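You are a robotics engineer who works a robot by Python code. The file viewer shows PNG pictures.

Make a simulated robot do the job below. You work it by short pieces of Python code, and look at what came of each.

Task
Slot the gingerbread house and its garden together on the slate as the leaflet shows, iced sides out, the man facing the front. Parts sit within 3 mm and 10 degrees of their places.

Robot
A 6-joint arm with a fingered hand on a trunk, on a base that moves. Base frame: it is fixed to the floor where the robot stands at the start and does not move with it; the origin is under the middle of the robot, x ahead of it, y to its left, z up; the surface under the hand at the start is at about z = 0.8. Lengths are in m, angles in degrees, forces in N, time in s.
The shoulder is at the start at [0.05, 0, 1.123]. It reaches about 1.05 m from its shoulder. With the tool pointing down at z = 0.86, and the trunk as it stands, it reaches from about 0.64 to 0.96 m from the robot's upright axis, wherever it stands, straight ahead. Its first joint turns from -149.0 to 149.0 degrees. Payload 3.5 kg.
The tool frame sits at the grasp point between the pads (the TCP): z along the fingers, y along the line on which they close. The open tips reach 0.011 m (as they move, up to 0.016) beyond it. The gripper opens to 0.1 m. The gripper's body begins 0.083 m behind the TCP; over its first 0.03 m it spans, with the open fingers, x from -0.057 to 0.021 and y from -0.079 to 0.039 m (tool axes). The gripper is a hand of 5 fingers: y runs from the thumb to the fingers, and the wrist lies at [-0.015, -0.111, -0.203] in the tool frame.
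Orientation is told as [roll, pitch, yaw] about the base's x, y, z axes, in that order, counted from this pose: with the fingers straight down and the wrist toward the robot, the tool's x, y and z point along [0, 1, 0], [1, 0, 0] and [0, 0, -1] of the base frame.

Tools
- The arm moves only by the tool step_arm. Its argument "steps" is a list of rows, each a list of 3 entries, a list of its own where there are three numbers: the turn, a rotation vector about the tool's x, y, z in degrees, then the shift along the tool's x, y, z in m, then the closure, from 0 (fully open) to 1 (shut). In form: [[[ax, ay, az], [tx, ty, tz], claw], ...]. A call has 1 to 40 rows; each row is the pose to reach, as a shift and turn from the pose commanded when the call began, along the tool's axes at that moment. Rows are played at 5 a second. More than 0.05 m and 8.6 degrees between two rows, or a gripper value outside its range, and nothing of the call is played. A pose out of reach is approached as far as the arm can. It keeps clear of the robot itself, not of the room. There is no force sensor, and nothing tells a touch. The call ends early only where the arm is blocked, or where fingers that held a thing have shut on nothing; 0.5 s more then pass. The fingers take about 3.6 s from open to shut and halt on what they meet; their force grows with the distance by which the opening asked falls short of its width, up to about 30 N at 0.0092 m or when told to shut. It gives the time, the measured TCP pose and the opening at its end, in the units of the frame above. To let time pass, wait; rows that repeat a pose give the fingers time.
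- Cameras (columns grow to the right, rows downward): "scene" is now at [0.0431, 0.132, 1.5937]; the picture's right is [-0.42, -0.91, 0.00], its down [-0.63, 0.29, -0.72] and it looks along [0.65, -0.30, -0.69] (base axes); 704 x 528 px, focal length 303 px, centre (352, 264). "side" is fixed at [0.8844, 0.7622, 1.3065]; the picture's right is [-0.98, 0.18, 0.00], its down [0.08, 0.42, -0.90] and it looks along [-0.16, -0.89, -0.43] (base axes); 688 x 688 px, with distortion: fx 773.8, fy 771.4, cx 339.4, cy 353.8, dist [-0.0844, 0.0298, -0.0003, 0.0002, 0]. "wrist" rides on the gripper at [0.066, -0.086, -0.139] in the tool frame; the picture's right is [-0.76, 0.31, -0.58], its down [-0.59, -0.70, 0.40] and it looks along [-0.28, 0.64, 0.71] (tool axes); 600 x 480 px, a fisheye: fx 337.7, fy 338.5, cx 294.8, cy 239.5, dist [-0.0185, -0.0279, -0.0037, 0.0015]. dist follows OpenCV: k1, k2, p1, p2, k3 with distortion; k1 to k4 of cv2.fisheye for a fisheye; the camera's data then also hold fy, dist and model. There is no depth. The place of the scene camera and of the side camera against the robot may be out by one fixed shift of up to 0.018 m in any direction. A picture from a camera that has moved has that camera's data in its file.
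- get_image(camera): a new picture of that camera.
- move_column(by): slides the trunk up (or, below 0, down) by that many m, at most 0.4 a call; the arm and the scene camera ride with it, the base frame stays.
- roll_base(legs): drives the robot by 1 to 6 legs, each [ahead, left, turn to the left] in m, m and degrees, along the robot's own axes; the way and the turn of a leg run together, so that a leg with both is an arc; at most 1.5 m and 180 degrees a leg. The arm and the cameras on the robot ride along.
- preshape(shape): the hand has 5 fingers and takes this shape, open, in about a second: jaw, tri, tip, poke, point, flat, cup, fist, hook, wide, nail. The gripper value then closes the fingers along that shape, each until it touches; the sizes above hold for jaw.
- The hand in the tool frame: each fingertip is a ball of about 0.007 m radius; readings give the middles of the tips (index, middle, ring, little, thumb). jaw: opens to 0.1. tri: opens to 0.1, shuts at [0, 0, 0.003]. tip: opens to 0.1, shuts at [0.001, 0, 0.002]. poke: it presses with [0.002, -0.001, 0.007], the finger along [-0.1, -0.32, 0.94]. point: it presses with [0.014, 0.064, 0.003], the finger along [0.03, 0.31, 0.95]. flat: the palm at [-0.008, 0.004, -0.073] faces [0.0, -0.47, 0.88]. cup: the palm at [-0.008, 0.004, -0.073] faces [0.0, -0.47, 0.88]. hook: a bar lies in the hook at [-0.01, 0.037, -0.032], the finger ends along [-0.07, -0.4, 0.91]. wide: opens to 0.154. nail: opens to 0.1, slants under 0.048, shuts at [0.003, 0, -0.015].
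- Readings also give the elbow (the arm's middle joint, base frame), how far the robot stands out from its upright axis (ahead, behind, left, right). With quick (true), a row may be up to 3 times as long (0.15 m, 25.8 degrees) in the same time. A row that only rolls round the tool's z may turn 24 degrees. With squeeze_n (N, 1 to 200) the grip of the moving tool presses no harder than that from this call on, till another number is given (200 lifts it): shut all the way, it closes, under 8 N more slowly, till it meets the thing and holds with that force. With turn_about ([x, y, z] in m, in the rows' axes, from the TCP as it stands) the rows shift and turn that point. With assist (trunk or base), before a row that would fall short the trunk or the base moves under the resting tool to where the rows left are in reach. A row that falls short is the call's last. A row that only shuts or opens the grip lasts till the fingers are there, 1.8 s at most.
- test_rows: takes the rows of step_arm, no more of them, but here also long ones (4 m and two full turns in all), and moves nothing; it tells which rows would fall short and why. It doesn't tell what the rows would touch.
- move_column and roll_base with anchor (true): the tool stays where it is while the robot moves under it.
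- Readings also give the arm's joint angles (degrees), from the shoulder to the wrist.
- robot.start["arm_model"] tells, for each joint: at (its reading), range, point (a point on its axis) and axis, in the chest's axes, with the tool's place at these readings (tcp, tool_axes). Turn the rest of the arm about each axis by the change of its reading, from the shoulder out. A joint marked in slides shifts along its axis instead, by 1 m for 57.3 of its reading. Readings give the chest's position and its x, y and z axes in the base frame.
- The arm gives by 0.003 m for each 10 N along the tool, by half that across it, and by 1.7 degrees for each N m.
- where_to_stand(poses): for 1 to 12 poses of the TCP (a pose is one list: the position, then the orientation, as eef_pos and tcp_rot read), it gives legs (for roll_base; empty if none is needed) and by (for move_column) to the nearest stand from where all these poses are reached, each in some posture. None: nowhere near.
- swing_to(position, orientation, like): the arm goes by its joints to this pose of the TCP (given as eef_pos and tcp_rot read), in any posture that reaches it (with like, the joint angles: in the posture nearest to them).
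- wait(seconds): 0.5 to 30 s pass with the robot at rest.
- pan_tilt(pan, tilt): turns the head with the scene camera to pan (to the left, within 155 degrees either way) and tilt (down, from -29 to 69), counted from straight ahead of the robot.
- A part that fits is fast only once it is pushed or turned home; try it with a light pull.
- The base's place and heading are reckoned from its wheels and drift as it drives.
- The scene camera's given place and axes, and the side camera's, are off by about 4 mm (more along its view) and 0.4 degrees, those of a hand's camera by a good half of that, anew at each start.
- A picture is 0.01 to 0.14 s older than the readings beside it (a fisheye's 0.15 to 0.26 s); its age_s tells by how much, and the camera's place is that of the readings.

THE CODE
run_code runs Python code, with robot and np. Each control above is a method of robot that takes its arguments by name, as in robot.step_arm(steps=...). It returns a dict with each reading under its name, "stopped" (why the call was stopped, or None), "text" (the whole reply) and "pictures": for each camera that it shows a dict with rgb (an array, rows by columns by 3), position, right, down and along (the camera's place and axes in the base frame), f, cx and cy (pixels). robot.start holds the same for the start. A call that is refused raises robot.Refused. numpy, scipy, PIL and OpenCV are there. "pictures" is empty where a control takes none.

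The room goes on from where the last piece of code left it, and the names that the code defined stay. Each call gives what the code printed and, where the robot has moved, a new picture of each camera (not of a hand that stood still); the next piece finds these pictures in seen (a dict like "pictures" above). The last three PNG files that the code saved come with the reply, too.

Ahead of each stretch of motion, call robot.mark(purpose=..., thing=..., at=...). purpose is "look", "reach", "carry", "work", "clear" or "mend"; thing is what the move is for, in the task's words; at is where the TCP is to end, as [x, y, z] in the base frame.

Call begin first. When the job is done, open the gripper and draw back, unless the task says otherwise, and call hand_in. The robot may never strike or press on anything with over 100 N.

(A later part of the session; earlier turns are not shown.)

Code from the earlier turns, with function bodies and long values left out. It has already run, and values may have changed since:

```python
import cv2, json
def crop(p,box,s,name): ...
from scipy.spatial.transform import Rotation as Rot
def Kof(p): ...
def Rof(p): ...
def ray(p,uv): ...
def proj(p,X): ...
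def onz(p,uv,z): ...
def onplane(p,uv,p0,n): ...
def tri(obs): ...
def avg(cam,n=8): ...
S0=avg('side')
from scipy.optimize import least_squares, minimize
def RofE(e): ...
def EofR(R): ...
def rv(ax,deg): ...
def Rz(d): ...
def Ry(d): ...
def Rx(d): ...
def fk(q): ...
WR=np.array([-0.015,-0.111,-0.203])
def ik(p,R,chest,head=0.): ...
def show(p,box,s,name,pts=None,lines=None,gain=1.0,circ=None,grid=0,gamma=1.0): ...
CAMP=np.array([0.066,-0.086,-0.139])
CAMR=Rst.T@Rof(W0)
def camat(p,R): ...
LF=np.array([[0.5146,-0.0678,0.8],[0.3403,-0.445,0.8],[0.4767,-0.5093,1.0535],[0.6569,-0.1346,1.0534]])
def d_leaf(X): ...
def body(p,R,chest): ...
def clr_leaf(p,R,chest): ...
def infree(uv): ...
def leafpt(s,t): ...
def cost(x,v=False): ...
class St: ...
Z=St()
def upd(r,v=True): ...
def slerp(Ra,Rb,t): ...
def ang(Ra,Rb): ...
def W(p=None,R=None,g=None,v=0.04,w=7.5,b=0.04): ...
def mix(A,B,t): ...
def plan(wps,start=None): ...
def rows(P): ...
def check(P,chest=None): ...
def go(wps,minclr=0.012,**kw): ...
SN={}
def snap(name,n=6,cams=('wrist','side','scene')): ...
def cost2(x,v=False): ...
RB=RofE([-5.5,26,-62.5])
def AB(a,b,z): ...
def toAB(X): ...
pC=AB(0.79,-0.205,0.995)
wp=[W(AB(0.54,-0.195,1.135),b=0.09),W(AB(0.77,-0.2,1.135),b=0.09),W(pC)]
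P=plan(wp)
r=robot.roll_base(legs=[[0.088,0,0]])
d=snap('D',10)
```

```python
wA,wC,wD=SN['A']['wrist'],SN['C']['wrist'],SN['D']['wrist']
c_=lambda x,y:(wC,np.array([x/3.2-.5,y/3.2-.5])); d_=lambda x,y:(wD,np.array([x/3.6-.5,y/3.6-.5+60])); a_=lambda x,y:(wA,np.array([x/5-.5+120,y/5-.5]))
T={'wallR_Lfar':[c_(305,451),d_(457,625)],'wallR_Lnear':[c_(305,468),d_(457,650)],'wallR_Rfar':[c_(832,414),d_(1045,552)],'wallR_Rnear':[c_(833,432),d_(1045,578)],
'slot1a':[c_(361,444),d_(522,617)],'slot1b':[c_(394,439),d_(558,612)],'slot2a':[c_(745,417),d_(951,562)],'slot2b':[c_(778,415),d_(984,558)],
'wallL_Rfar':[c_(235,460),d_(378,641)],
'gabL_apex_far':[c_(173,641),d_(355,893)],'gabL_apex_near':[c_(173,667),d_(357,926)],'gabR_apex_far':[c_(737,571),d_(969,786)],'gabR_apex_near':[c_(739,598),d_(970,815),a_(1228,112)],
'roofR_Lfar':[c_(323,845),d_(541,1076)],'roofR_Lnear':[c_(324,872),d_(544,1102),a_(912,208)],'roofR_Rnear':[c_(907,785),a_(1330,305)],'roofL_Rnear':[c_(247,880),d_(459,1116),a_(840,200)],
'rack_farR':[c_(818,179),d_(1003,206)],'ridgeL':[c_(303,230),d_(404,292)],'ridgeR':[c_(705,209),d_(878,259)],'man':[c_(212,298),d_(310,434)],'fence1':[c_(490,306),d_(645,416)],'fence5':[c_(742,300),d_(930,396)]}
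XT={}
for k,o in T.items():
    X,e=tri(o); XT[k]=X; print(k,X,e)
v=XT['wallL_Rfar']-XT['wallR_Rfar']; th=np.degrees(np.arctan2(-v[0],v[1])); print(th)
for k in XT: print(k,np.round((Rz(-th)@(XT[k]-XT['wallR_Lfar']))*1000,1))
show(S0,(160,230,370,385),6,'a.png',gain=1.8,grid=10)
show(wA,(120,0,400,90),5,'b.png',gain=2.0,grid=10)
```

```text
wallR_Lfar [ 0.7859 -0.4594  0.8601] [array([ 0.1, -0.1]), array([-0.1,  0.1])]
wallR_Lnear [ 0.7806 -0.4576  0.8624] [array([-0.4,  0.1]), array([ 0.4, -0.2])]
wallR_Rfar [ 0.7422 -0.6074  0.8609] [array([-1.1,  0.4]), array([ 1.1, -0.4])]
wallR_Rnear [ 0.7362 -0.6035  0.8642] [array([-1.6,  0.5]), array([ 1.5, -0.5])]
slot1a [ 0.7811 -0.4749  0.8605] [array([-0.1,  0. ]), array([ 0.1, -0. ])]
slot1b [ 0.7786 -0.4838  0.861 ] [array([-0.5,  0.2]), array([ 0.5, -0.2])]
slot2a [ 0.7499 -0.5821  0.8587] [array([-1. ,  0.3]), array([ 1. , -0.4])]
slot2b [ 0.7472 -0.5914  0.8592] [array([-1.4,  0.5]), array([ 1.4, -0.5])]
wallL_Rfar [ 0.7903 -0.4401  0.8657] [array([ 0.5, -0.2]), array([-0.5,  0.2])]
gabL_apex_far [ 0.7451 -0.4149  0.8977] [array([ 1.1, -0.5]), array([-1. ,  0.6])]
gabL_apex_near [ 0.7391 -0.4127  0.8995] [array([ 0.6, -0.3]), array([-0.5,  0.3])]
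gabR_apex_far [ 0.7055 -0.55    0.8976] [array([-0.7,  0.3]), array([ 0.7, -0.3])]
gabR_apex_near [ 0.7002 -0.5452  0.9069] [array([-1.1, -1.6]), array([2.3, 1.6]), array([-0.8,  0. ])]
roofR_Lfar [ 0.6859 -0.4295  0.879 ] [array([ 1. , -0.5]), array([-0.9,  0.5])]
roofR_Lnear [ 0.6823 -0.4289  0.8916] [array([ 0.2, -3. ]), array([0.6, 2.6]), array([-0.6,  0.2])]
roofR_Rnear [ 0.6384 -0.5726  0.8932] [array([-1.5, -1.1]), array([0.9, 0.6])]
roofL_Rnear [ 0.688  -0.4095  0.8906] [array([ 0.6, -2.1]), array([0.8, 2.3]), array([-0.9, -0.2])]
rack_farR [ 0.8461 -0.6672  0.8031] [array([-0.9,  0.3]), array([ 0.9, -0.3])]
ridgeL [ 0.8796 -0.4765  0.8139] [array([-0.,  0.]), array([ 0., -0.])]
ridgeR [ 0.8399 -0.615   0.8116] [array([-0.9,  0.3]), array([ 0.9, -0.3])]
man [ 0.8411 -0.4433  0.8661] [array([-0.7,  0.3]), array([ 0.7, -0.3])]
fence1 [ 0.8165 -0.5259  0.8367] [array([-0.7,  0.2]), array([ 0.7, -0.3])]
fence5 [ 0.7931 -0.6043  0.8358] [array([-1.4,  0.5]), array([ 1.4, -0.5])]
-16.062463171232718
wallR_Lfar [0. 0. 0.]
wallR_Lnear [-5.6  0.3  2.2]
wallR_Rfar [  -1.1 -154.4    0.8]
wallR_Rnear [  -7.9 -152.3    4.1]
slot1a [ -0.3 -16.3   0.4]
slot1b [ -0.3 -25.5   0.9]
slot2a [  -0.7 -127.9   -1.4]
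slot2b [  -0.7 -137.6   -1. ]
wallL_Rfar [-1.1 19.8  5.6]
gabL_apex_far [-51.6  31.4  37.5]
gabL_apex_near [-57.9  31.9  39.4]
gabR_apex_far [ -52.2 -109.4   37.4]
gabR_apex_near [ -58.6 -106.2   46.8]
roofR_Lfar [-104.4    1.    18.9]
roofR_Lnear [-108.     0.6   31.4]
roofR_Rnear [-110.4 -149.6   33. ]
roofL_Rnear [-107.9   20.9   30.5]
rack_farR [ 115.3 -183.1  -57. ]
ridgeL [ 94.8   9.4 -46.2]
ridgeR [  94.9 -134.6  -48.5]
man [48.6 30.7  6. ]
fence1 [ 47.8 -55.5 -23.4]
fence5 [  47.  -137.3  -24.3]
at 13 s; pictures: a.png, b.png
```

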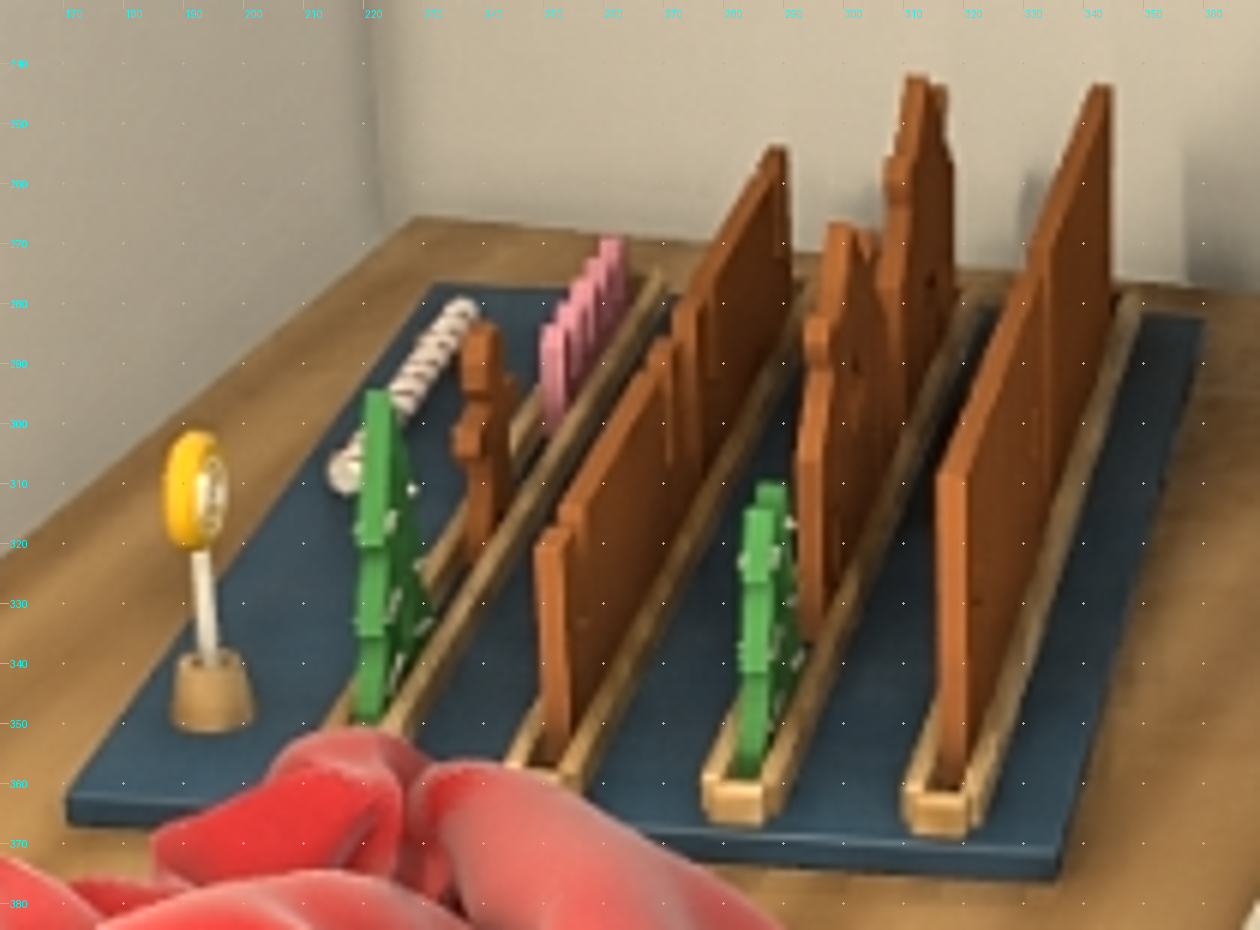

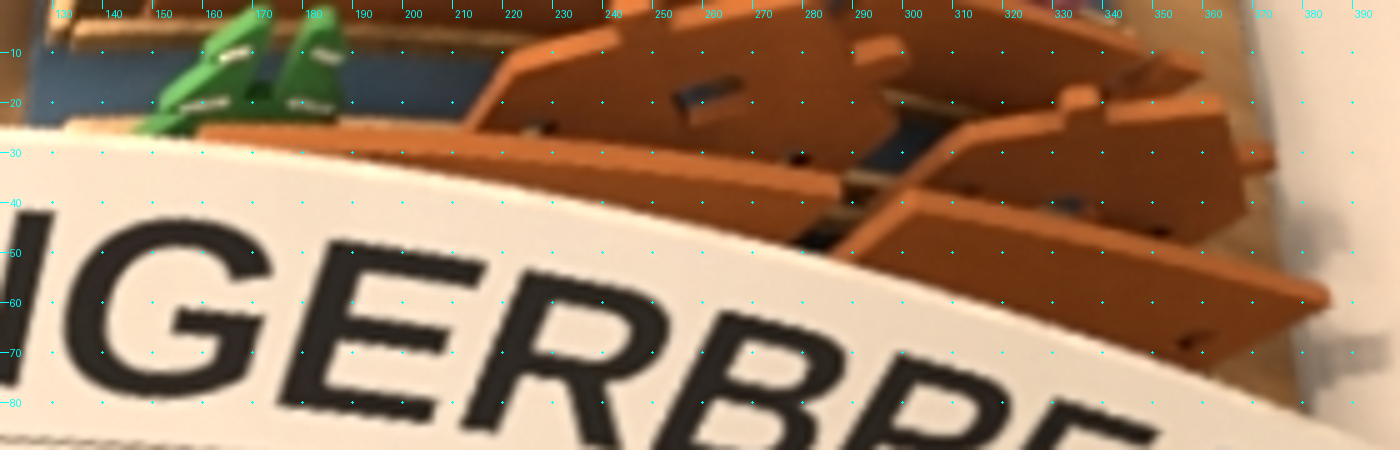

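```python
THR=-16.0
pE=XT['wallR_Lfar']+Rz(THR)@np.array([-0.003,0.095,0]); pE[2]=0.925
robot.mark(purpose='reach',thing='side wall',at=pE.tolist())
r=robot.preshape(shape='tri'); upd(r); print(r['fingertips'])
Z.R=RB
r=go([W(pE+[0,0,0.03],RofE([0,0,THR]),g=0.58,b=0.025),W(pE,g=0.62,v=0.02)]); print(r['fingertips'])
d=snap('E',10)
show(d['wrist'],(0,60,480,480),2.8,'a.png',gain=1.7,grid=20)
show(d['side'],(180,80,440,380),4,'b.png',gain=1.7,grid=20)
```

```text
t 14.3 stopped None pos [0.7155, -0.5222, 0.9979] [-5.6, 26.0, -62.8] gap 0.0996 q [41.3, 91.5, 0.0, 16.6, -8.3, -82.7, 18.9] chest [0.0899, -0.0009, 1.2102] err mm [-2.7  0.2  0.4] deg [-0.04  0.08 -0.46]
[[0.0079, 0.0557, 0.0003], [-0.009, 0.058, 0.0039], [-0.0244, -0.0148, -0.0334], [-0.0344, -0.0142, -0.0416], [-0.0006, -0.0579, 0.0031]]
rows 14 ok True qmin [ 32.   82.9   0.   10.4  -7.9 -82.  -21.6] qmax [ 41.2  91.3   0.   16.5  12.9 -47.7  18.1] leaf clr 0.031 at 13
t 17.7 stopped None pos [0.8091, -0.3667, 0.9252] [-0.1, -0.1, -16.3] gap 0.0359 q [31.8, 83.0, 0.0, 10.5, 12.5, -47.6, -21.1] chest [0.09, -0.0004, 1.2102] err mm [-0.1  0.5  0.2] deg [-0.12 -0.07 -0.3 ]
[[0.0087, 0.0231, 0.0036], [-0.0091, 0.0243, 0.0026], [-0.0242, -0.0171, -0.0419], [-0.0325, -0.0164, -0.0506], [-0.0005, -0.0255, 0.0024]]
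at 18 s; pictures: scene, wrist, side, a.png, b.png
```

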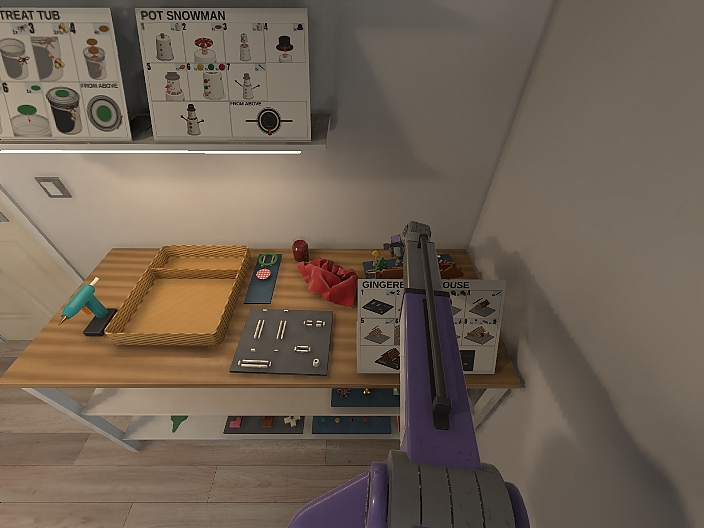

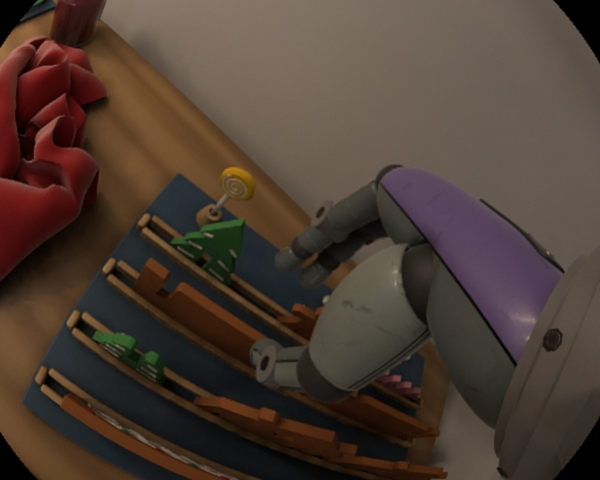

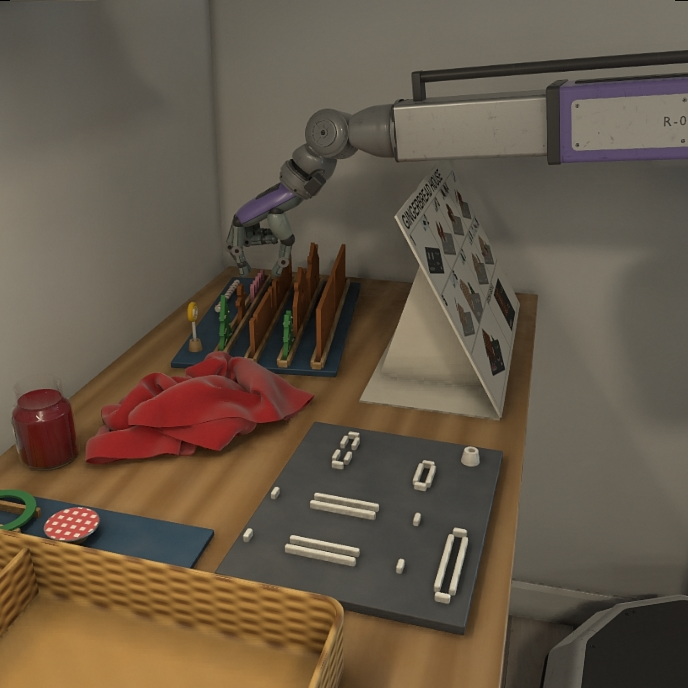

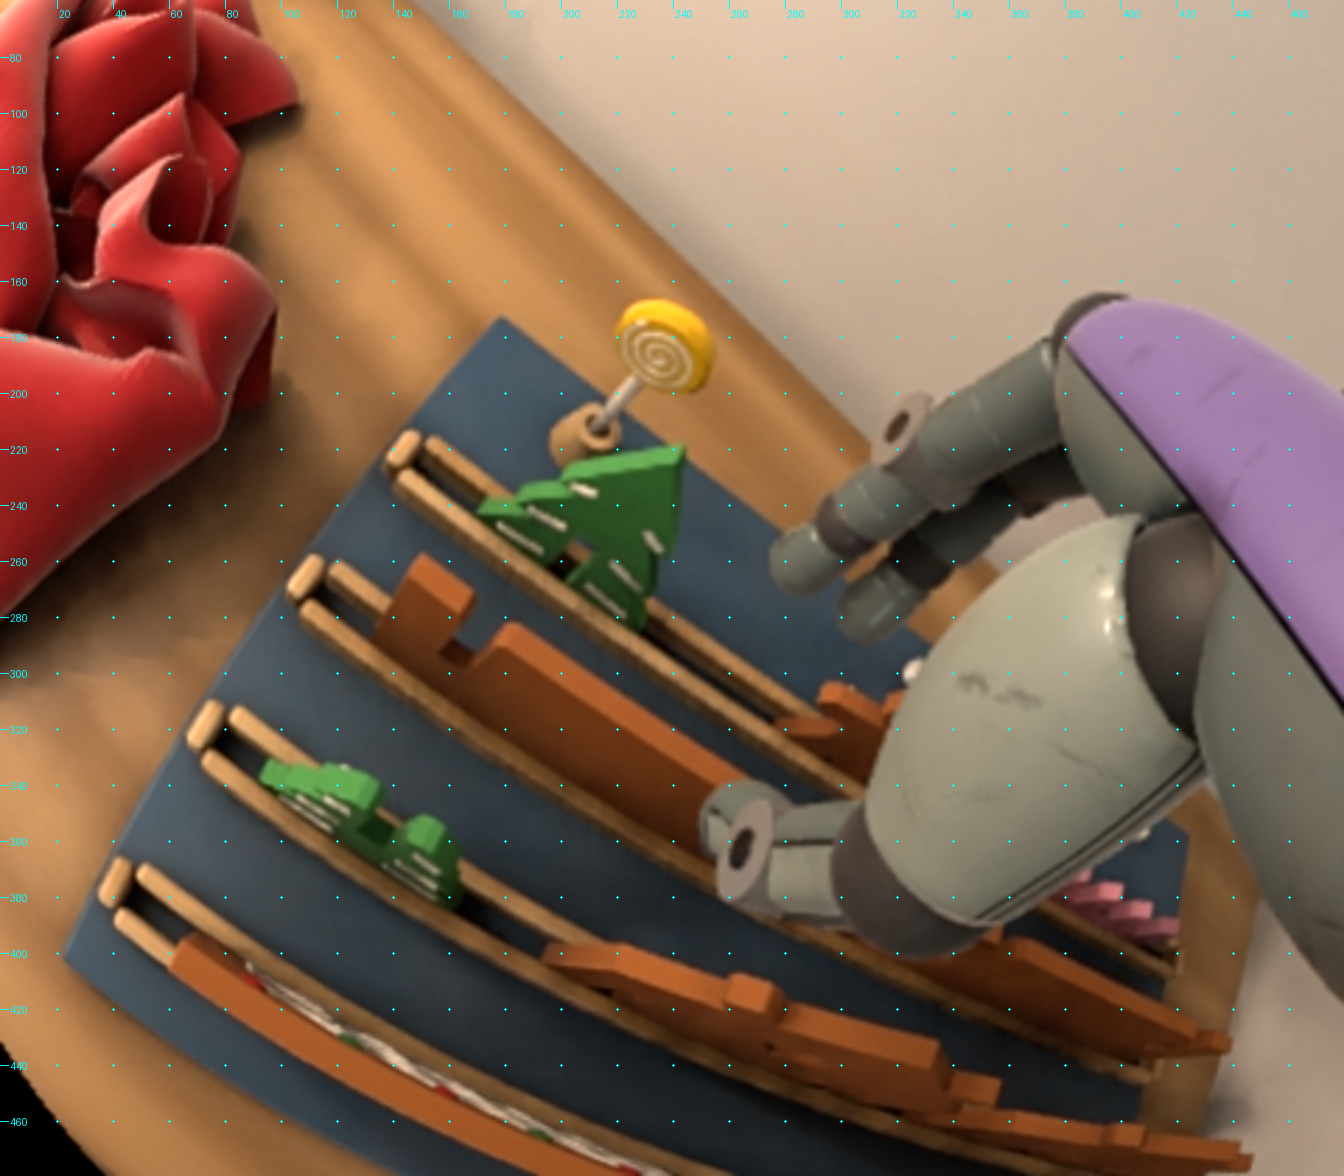

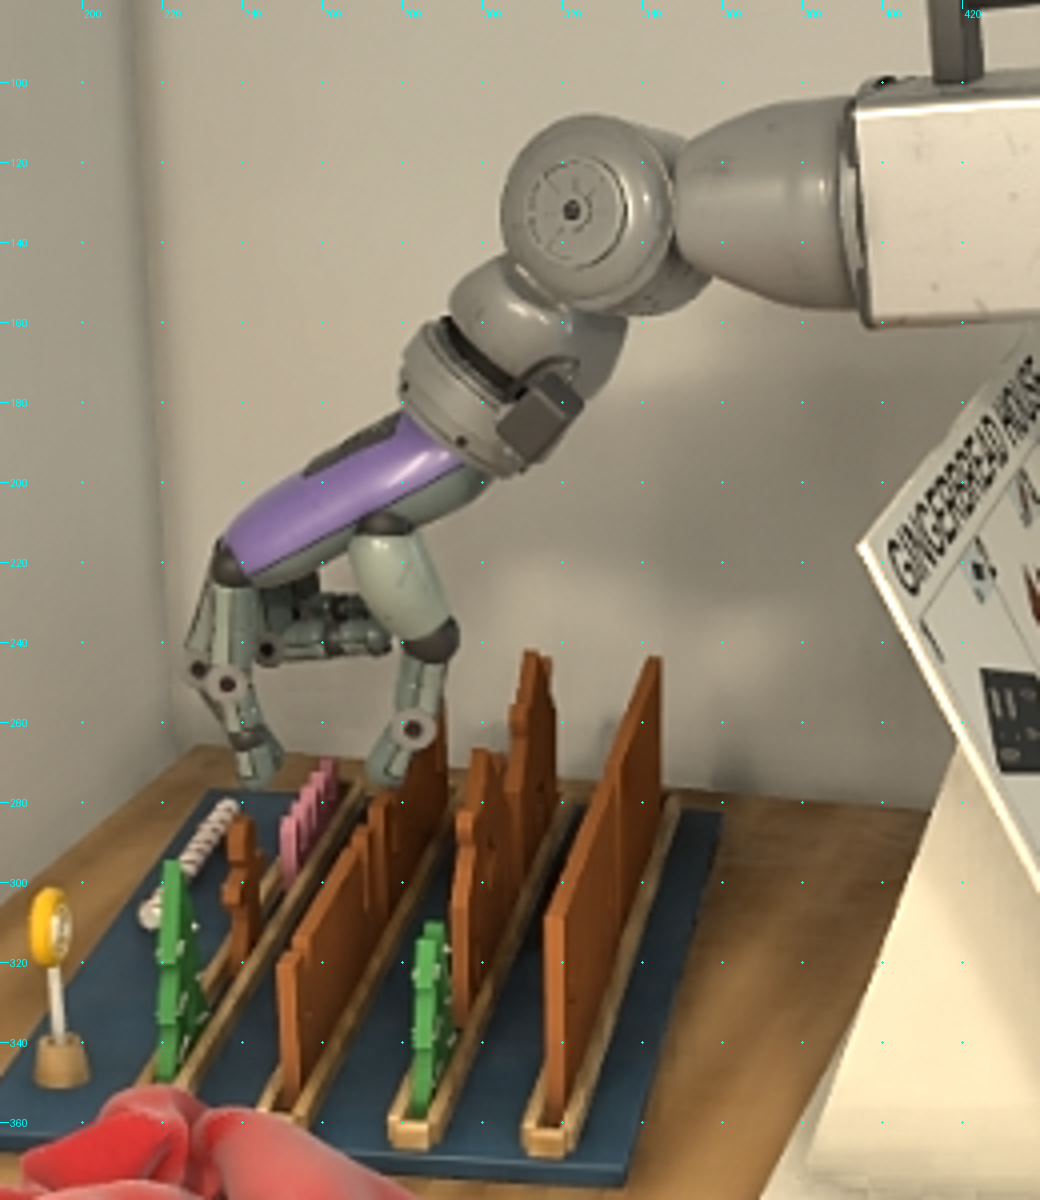

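```python
for k,d in SN.items():
    r=d['r']; R=RofE(r['tcp_rot']); p=np.array(r['eef_pos']); w=d['wrist']
    Rc=Rof(w)@CAMR.T
    pf,Rf=fk(r['joint angles']); 
    print(k,'cam in tool',np.round(1000*Rc.T@(w['position']-p),1),'rot',np.round(Rot.from_matrix(Rc@R.T).as_rotvec(degrees=True),2),'camtcp-cmd',np.round(1000*(w['position']-Rc@CAMP-d['p']),1),'eef-cmd',np.round(1000*(p-d['p']),1),'scene',d['scene']['position'],d['scene']['along'])
for i in range(3):
    r=robot.get_image(camera='wrist'); print(r.keys(),r['pictures']['wrist']['position'])
import os; print(os.cpu_count())
try:
    import numba; print('numba')
except Exception as e: print(e)
show(SN['A']['wrist'],(0,10,200,130),6,'a.png',gain=1.7,grid=10)
show(SN['1']['wrist'],(180,300,500,480),4.4,'b.png',gain=1.7,grid=10)
show(SN['E']['scene'],(220,260,380,450),6,'c.png',gain=1.5,grid=10)
```

```text
0 cam in tool [  65.9  -87.2 -139.5] rot [ 0.  0. -0.] camtcp-cmd [-1.2 -0.1  0.5] eef-cmd [0. 0. 0.] scene [0.0431 0.132  1.5937] [ 0.6521 -0.3033 -0.6948]
1 cam in tool [  67.1  -86.4 -139.2] rot [-0.06  0.01 -0.02] camtcp-cmd [-0.8  1.  -0.4] eef-cmd [-0.4 -0.1 -0.6] scene [0.0433 0.1322 1.6806] [ 0.6521 -0.3033 -0.6948]
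A cam in tool [  65.3  -86.7 -136.5] rot [-0.02  0.18  0.17] camtcp-cmd [-2.   0.2  0.1] eef-cmd [-0.4 -0.7  2. ] scene [0.0428 0.13   1.6809] [ 0.6523 -0.3024 -0.695 ]
B cam in tool [  66.2  -84.8 -138.5] rot [-0.04  0.1   0.19] camtcp-cmd [ 0.5 -2.6  1.7] eef-cmd [-0.1 -1.9  2.7] scene [0.0422 0.1291 1.6809] [ 0.6525 -0.302  -0.695 ]
C cam in tool [  66.1  -86.  -138.9] rot [0.01 0.17 0.14] camtcp-cmd [-0.1 -0.2  3.3] eef-cmd [-0.1 -0.4  3.4] scene [0.0433 0.1287 1.6809] [ 0.6521 -0.3019 -0.6954]
D cam in tool [  64.7  -87.4 -137. ] rot [0.08 0.12 0.12] camtcp-cmd [-2.3  1.2 -1. ] eef-cmd [0. 0. 0.] scene [0.133  0.1281 1.6809] [ 0.6514 -0.303  -0.6957]
E cam in tool [  65.8  -86.6 -139.4] rot [-0.06  0.17  0.01] camtcp-cmd [-0.7  0.5  0.6] eef-cmd [-0.1  0.5  0.2] scene [0.1324 0.1287 1.6809] [ 0.6515 -0.3033 -0.6954]
dict_keys(['stopped', 'text', 'taken', 'pictures']) [ 0.7447 -0.2788  1.0644]
dict_keys(['stopped', 'text', 'taken', 'pictures']) [ 0.7447 -0.2788  1.0644]
dict_keys(['stopped', 'text', 'taken', 'pictures']) [ 0.7447 -0.2788  1.0644]
2
No module named 'numba'
at 18 s; pictures: a.png, b.png, c.png
```

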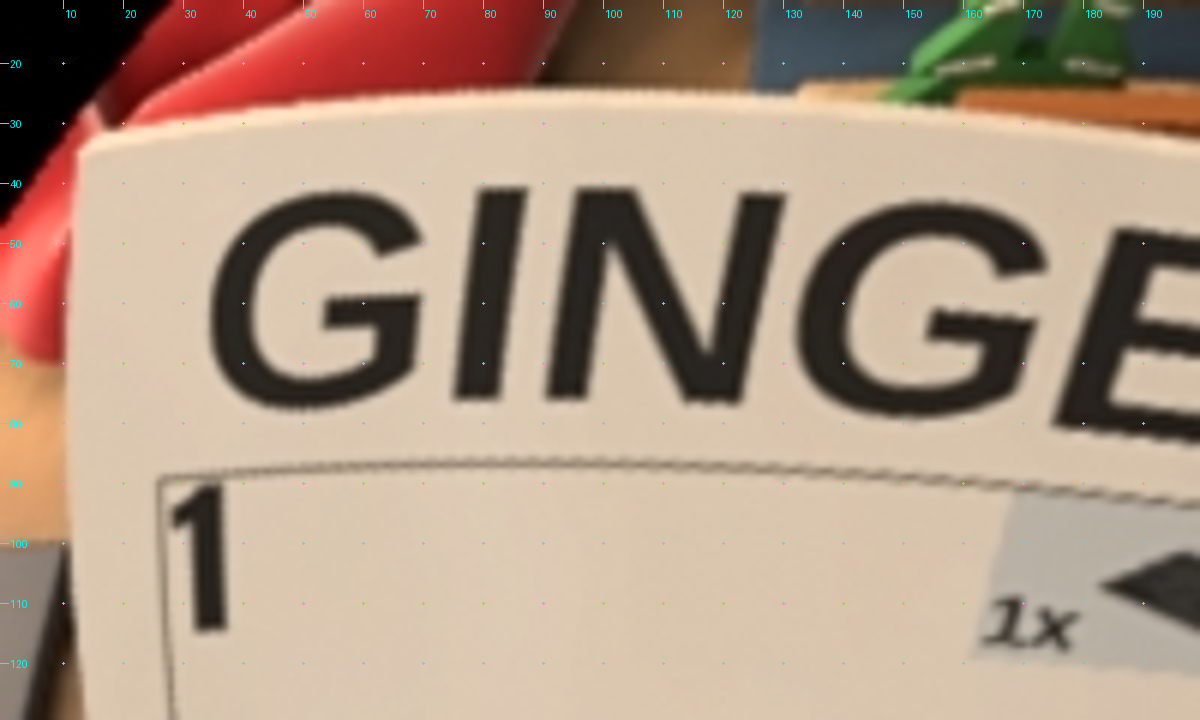

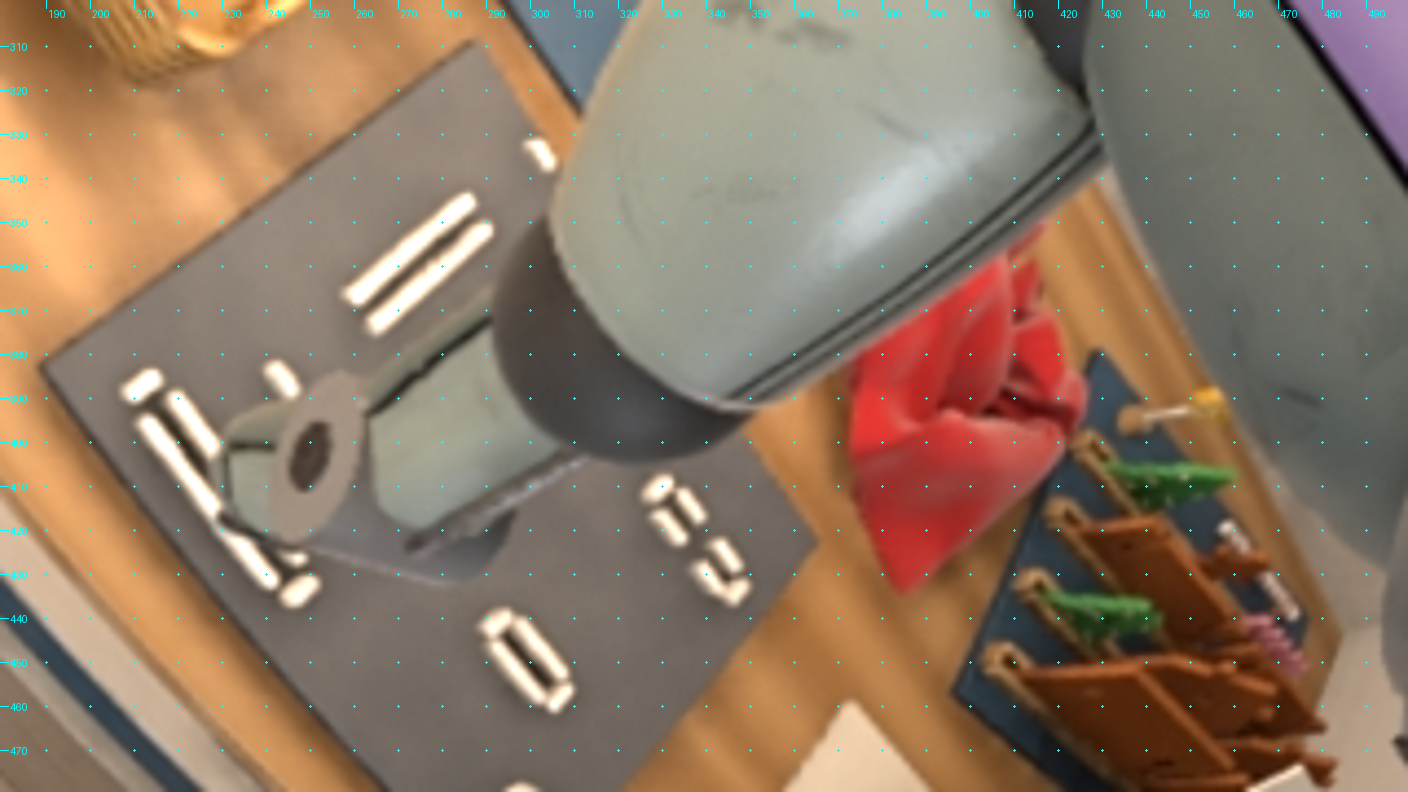

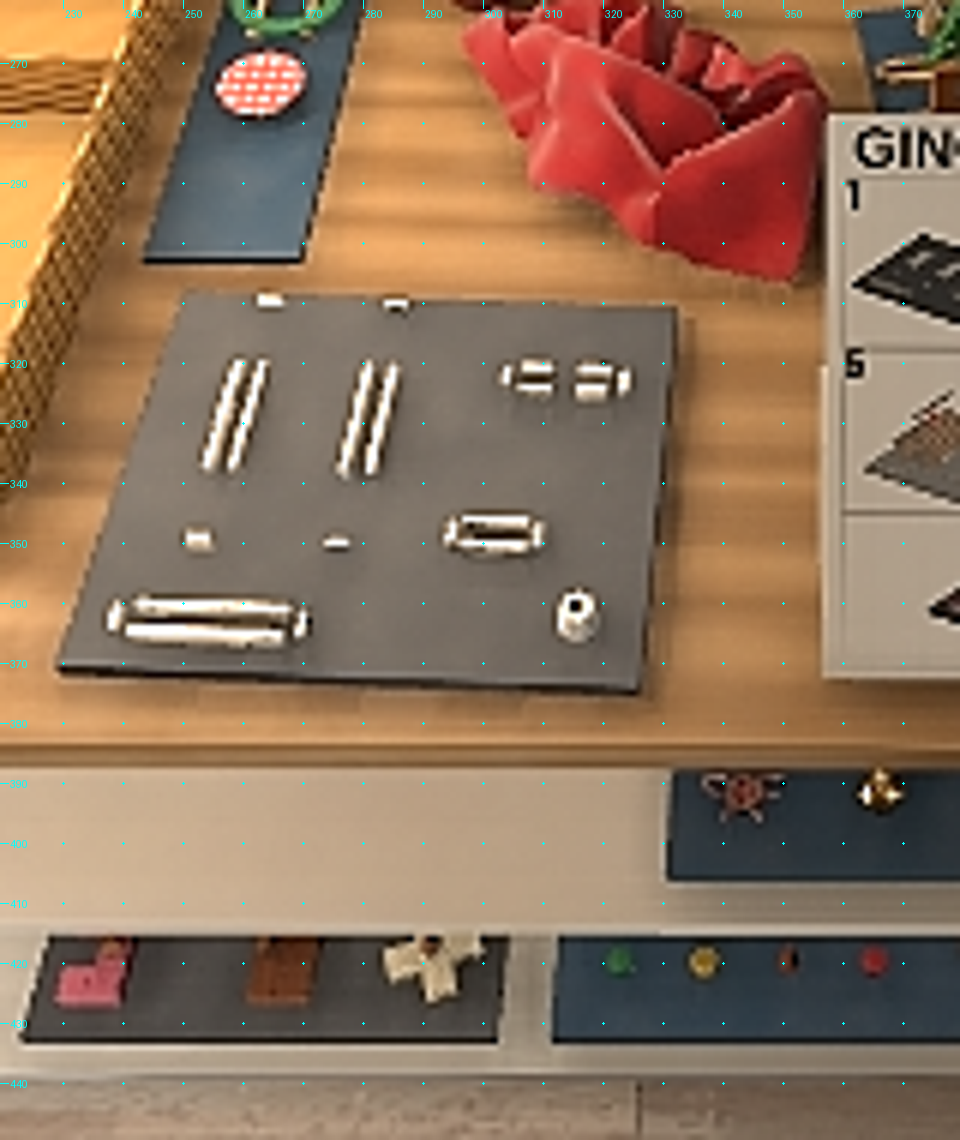

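```python
SN['E']['scene']; 
def mk(v,ox,oy,s): return lambda x,y:(v,np.array([ox+x/s-.5,oy+y/s-.5]))
s_=mk('side',160,230,6); s2=mk('side',200,405,3.5); s3=mk('side',180,80,4); e_=mk('wE',0,60,2.8); o_=mk('w1',180,300,4.4); n_=mk('cE',220,260,6)
c_=mk('wC',0,0,3.2); d_=mk('wD',0,60,3.6); a_=mk('wA',120,0,5); a2=mk('wA',0,10,6)
T={'wallR_Lfar':[c_(305,451),d_(457,625)],'wallR_Lnear':[c_(305,468),d_(457,650)],'wallR_Rfar':[c_(832,414),d_(1045,552),s_(768,145),e_(1230,1040)],'wallR_Rnear':[c_(833,432),d_(1045,578),s_(788,146),e_(1231,1053)],
'slot1a':[c_(361,444),d_(522,617)],'slot1b':[c_(394,439),d_(558,612)],'slot2a':[c_(745,417),d_(951,562)],'slot2b':[c_(778,415),d_(984,558)],
'wallL_Rfar':[c_(235,460),d_(378,641)],'wallL_Lfar':[s_(536,543),e_(422,551)],'wallL_Lnear':[s_(566,545),e_(411,568)],
'gabL_apex_far':[c_(173,641),d_(355,893),s_(828,221),e_(938,1040)],'gabL_apex_near':[c_(173,667),d_(357,926),s_(852,222),e_(938,1072)],'gabR_apex_far':[c_(737,571),d_(969,786),s_(907,74),e_(1240,1141)],'gabR_apex_near':[c_(739,598),d_(970,815),a_(1228,112),s_(929,75),e_(1240,1160)],
'roofR_Lfar':[c_(323,845),d_(541,1076)],'roofR_Lnear':[c_(324,872),d_(544,1102),a_(912,208)],'roofR_Rnear':[c_(907,785),a_(1330,305),s_(1114,86)],'roofL_Rnear':[c_(247,880),d_(459,1116),a_(840,200)],
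'roofL_Lfar':[s_(937,475),e_(183,938)],'roofL_Lnear':[s_(967,477),e_(168,968),o_(1142,672)],
'rack_farR':[c_(818,179),d_(1003,206),s_(432,284),e_(1188,832)],'rack_farL':[s_(66,797),e_(501,316),o_(1096,347)],'rack_nearL':[s_(1060,851),e_(63,957),o_(953,693)],'rack_nearR':[s_(1207,318),c_(890,842)],
'ridgeL':[c_(303,230),d_(404,292),s_(345,472)],'ridgeR':[c_(705,209),d_(878,259),s_(463,311)],'man':[c_(212,298),d_(310,434),s_(482,327)],'fence1':[c_(490,306),d_(645,416),s_(553,324)],'fence5':[c_(742,300),d_(930,396),s_(613,237)],
'treeBfar':[s_(366,390),e_(686,443)],'treeBnear':[s_(392,391),e_(681,458)],'lolly':[s_(210,491),e_(659,355)],'lollyhole':[s_(209,660),e_(600,424)],
'st1':[s_(938,795),e_(114,882),o_(998,656)],'st2':[s_(734,785),e_(204,725),o_(1030,581)],'st3':[e_(305,578),o_(1060,512)],'st4':[e_(404,449),o_(1087,446)],
'sl_fr':[s2(402,59),o_(817,545),n_(678,308)],'sl_nr':[s2(1060,162),n_(639,686)],'sl_nl':[s2(928,775),o_(43,369),n_(57,664)],'sl_fl':[s2(52,587),o_(473,40),n_(184,292)],
'sl_lol':[s2(950,157),n_(577,606)],'sl_br':[s2(265,295),n_(397,303)],'sl_bl':[s2(170,442),n_(270,299),o_(541,153)],'sl_frs':[s2(761,386),n_(337,542)],'sl_fls':[s2(703,548),n_(198,538),o_(282,379)],
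'sl_fenL':[s2(850,664),n_(116,612),o_(143,385)],'sl_fenR':[s2(911,438),n_(301,621),o_(299,590)],'sl_manL':[s2(771,277),n_(450,532),o_(497,622)],'sl_manR':[s2(801,200),n_(538,536),o_(559,697)],
'sl_treeL':[s2(483,203),n_(507,376),o_(658,488)],'sl_treeR':[s2(539,99),n_(624,380),o_(735,592)],
'leafTL':[a2(78,155),s3(866,548),n_(828,117)],'leafTR':[('wA',np.array([518,153.])),('wB',np.array([465,28.])),('side',np.array([445,155.])),('cE',np.array([505.5,280]))]}
VW={'side':(S0,'side',None)}
for k in SN:
    VW['w'+k]=(SN[k]['wrist'],'wrist',0 if k in '01ABC' else 1)
VW['cE']=(SN['E']['scene'],'scene',1)
def setpose(c,pos,M):
    c=dict(c); c.update(position=pos,right=M[:,0],down=M[:,1],along=M[:,2]); return c
def rvd(v): return cv2.Rodrigues(np.radians(np.asarray(v,float)))[0]
used=['w1','wA','wB','wC','wD','wE']
def cams(x):
    out={}
    out['side']=setpose(S0,S0['position']+x[0:3]/1000,Rof(S0)@rvd(x[3:6]))
    c=VW['cE'][0]; out['cE']=setpose(c,c['position']+x[6:9]/1000,Rof(c)@rvd(x[9:12]))
    for i,k in enumerate(used):
        c,_,sd_=VW[k]; M=Rof(c); y=x[21+6*i:27+6*i]
        pos=c['position']+M@x[12:15]/1000+y[:3]/1000; M=rvd(y[3:])@M@rvd(x[15:18])
        if sd_==0: H=Rz(x[20]) ; pos=H@pos+[x[18]/1000,x[19]/1000,0]; M=H@M
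        out[k]=setpose(c,pos,M)
    return out
sig=np.r_[[12]*3,[.4]*3,[12]*3,[.4]*3,[2.5]*3,[.25]*3,2,2,.2,([.8]*3+[.1]*3)*len(used)]; nc=len(sig)
C=cams(np.zeros(nc)); X0=np.array([tri([(C[v],u) for v,u in o])[0] for o in T.values()])
def res(x):
    C=cams(x); X=x[nc:].reshape(-1,3)/1000; R_=[x[:nc]/sig]
    U={v:proj(C[v],X) for v in C}
    for i,o in enumerate(T.values()):
        for v,u in o: R_.append((U[v][i]-u)/0.5)
    return np.concatenate(R_)
sol=least_squares(res,np.r_[np.zeros(nc),X0.ravel()*1000],loss='soft_l1'); x=sol.x
print(np.round(x[:21],2)); print(np.round(x[21:nc].reshape(-1,6),2)); print('rms',np.sqrt(np.mean(sol.fun[nc:]**2))*.5)
XT=dict(zip(T,x[nc:].reshape(-1,3)/1000)); CB=cams(x); xBA=x.copy()
v=XT['wallL_Lfar']-XT['wallR_Rfar']; THR=np.degrees(np.arctan2(-v[0],v[1])); OR=(XT['rack_farR']+XT['rack_farL']+XT['rack_nearL']+XT['rack_nearR'])/4; print(THR,OR)
v=XT['sl_fl']+XT['sl_nl']-XT['sl_fr']-XT['sl_nr']; THS=np.degrees(np.arctan2(-v[0],v[1])); OS=(XT['sl_fl']+XT['sl_nl']+XT['sl_fr']+XT['sl_nr'])/4; print(THS,OS)
for k in XT:
    e=max(np.abs(proj(CB[v],XT[k])[0]-u).max() for v,u in T[k])
    print(k,np.round((Rz(-THS)@(XT[k]-OS) if k[:3]=='sl_' else toAB(XT[k]) if k[:4]=='leaf' else Rz(-THR)@(XT[k]-OR))*1000,1),round(e,1))
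d=SN['E']; tips=np.array(d['r']['eef_pos'])+np.array(d['r']['fingertips'])@RofE(d['r']['tcp_rot']).T
cs=dict(CB['side'],rgb=d['side']['rgb'])
show(cs,(210,90,460,300),5,'a.png',gain=1.7,circ=[(t,0.007) for t in tips]+[(np.array(d['r']['eef_pos'])+RofE(d['r']['tcp_rot'])@WR,0.033)])
show(CB['wE'],(230,220,380,400),6,'b.png',gain=1.7,circ=[(t,0.007) for t in tips])
d=SN['0']; tips=np.array(d['r']['eef_pos'])+np.array(d['r']['fingertips'])@RofE(d['r']['tcp_rot']).T
show(CB['side'],(410,300,688,430),5,'c.png',gain=1.5,circ=[(t,0.007) for t in tips])
```

```text
[ 1.06 -2.77  5.96  0.13 -0.01 -0.57 -3.09  1.96 15.39 -0.02  0.17 -0.31 -0.76 -0.78  0.25 -0.19  0.14 -0.04  2.28 -0.54 -0.02]
[[-0.24 -0.09  0.24 -0.05 -0.01 -0.02]
 [ 0.03 -0.11  0.48 -0.03 -0.05 -0.07]
 [ 0.41  0.2  -0.22  0.02 -0.01  0.02]
 [ 0.08 -0.08 -1.42  0.07 -0.02  0.  ]
 [-0.75 -0.27  3.66 -0.05  0.04 -0.01]
 [ 0.34  0.38 -0.84 -0.02  0.03  0.03]]
rms 0.3344918048310775
-16.5965436273997 [ 0.7795 -0.4485  0.8086]
-26.75404110431722 [0.7264 0.095  0.8102]
wallR_Lfar [ 8.3 -9.8 59.7] 0.0
wallR_Lnear [ 2.7 -9.6 62.7] 0.6
wallR_Rfar [   8.3 -160.    60.7] 0.7
wallR_Rnear [   1.9 -158.7   62.4] 0.9
slot1a [  8.1 -25.6  60.3] 0.1
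slot1b [  8.1 -34.6  61.2] 0.4
slot2a [   8.3 -133.6   60.5] 0.1
slot2b [   8.5 -142.9   61. ] 0.3
wallL_Rfar [ 7.2  9.5 64.6] 0.2
wallL_Lfar [  8.3 159.6  61.4] 0.3
wallL_Lnear [  3.  159.4  61.7] 1.2
gabL_apex_far [-41.6  19.9  99.8] 1.0
gabL_apex_near [-48.2  19.9 102.1] 1.1
gabR_apex_far [ -41.5 -115.4   99.8] 0.4
gabR_apex_near [ -48.  -114.7  101.1] 0.5
roofR_Lfar [-92.2 -10.   83.8] 0.6
roofR_Lnear [-98.1  -9.2  85. ] 0.5
roofR_Rnear [ -98.4 -158.9   85.7] 0.7
roofL_Rnear [-97.9  10.9  84.3] 0.6
roofL_Lfar [-91.1 159.3  85.1] 0.2
roofL_Lnear [-97.7 159.3  85.5] 2.5
rack_farR [ 124.1 -188.7    0.5] 0.9
rack_farL [124.7 188.7  -1.6] 0.3
rack_nearL [-124.1  188.3   -0.5] 0.9
rack_nearR [-124.7 -188.3    1.6] 0.5
ridgeL [101.7   0.4  11.6] 0.4
ridgeR [ 102.7 -141.     9.7] 0.1
man [55.5 20.8 65.2] 1.3
fence1 [ 55.5 -63.6  35.6] 0.2
fence5 [  55.2 -143.3   35.5] 0.4
treeBfar [ 58.9 124.7  85.6] 0.3
treeBnear [ 53.5 124.   86.4] 0.5
lolly [ 96.8 140.1  62.5] 0.1
lollyhole [101.1 139.5  15.6] 0.2
st1 [-94.9 183.2  10.8] 0.4
st2 [-45.3 183.4  10.4] 0.9
st3 [  3.4 182.9  12.1] 0.1
st4 [ 52.4 182.7  13.5] 0.5
sl_fr [ 119.7 -150.7   -0.8] 0.5
sl_nr [-119.7 -148.8    1.3] 0.1
sl_nl [-119.7  149.6    0.5] 0.4
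sl_fl [119.7 150.   -1.1] 0.3
sl_lol [ -85.3 -114.4   17.7] 0.3
sl_br [108.4  17.4   9.5] 0.2
sl_bl [107.7  94.8  10.2] 0.4
sl_frs [-49.1  18.9  11.3] 0.4
sl_fls [-49.   94.7  11.1] 0.5
sl_fenL [-94.8 125.2   9.1] 0.3
sl_fenR [-95.4  28.4   9.9] 0.1
sl_manL [-40.1 -40.1   9.3] 0.3
sl_manR [-40.4 -87.2   8.9] 0.4
sl_treeL [ 59.8 -55.1   8.1] 0.2
sl_treeR [  59.8 -123.1    8.8] 0.2
leafTL [ 653.3  155.8 1063.7] 0.3
leafTR [ 654.5 -269.3 1062.3] 0.7
at 18 s; pictures: a.png, b.png, c.png
```

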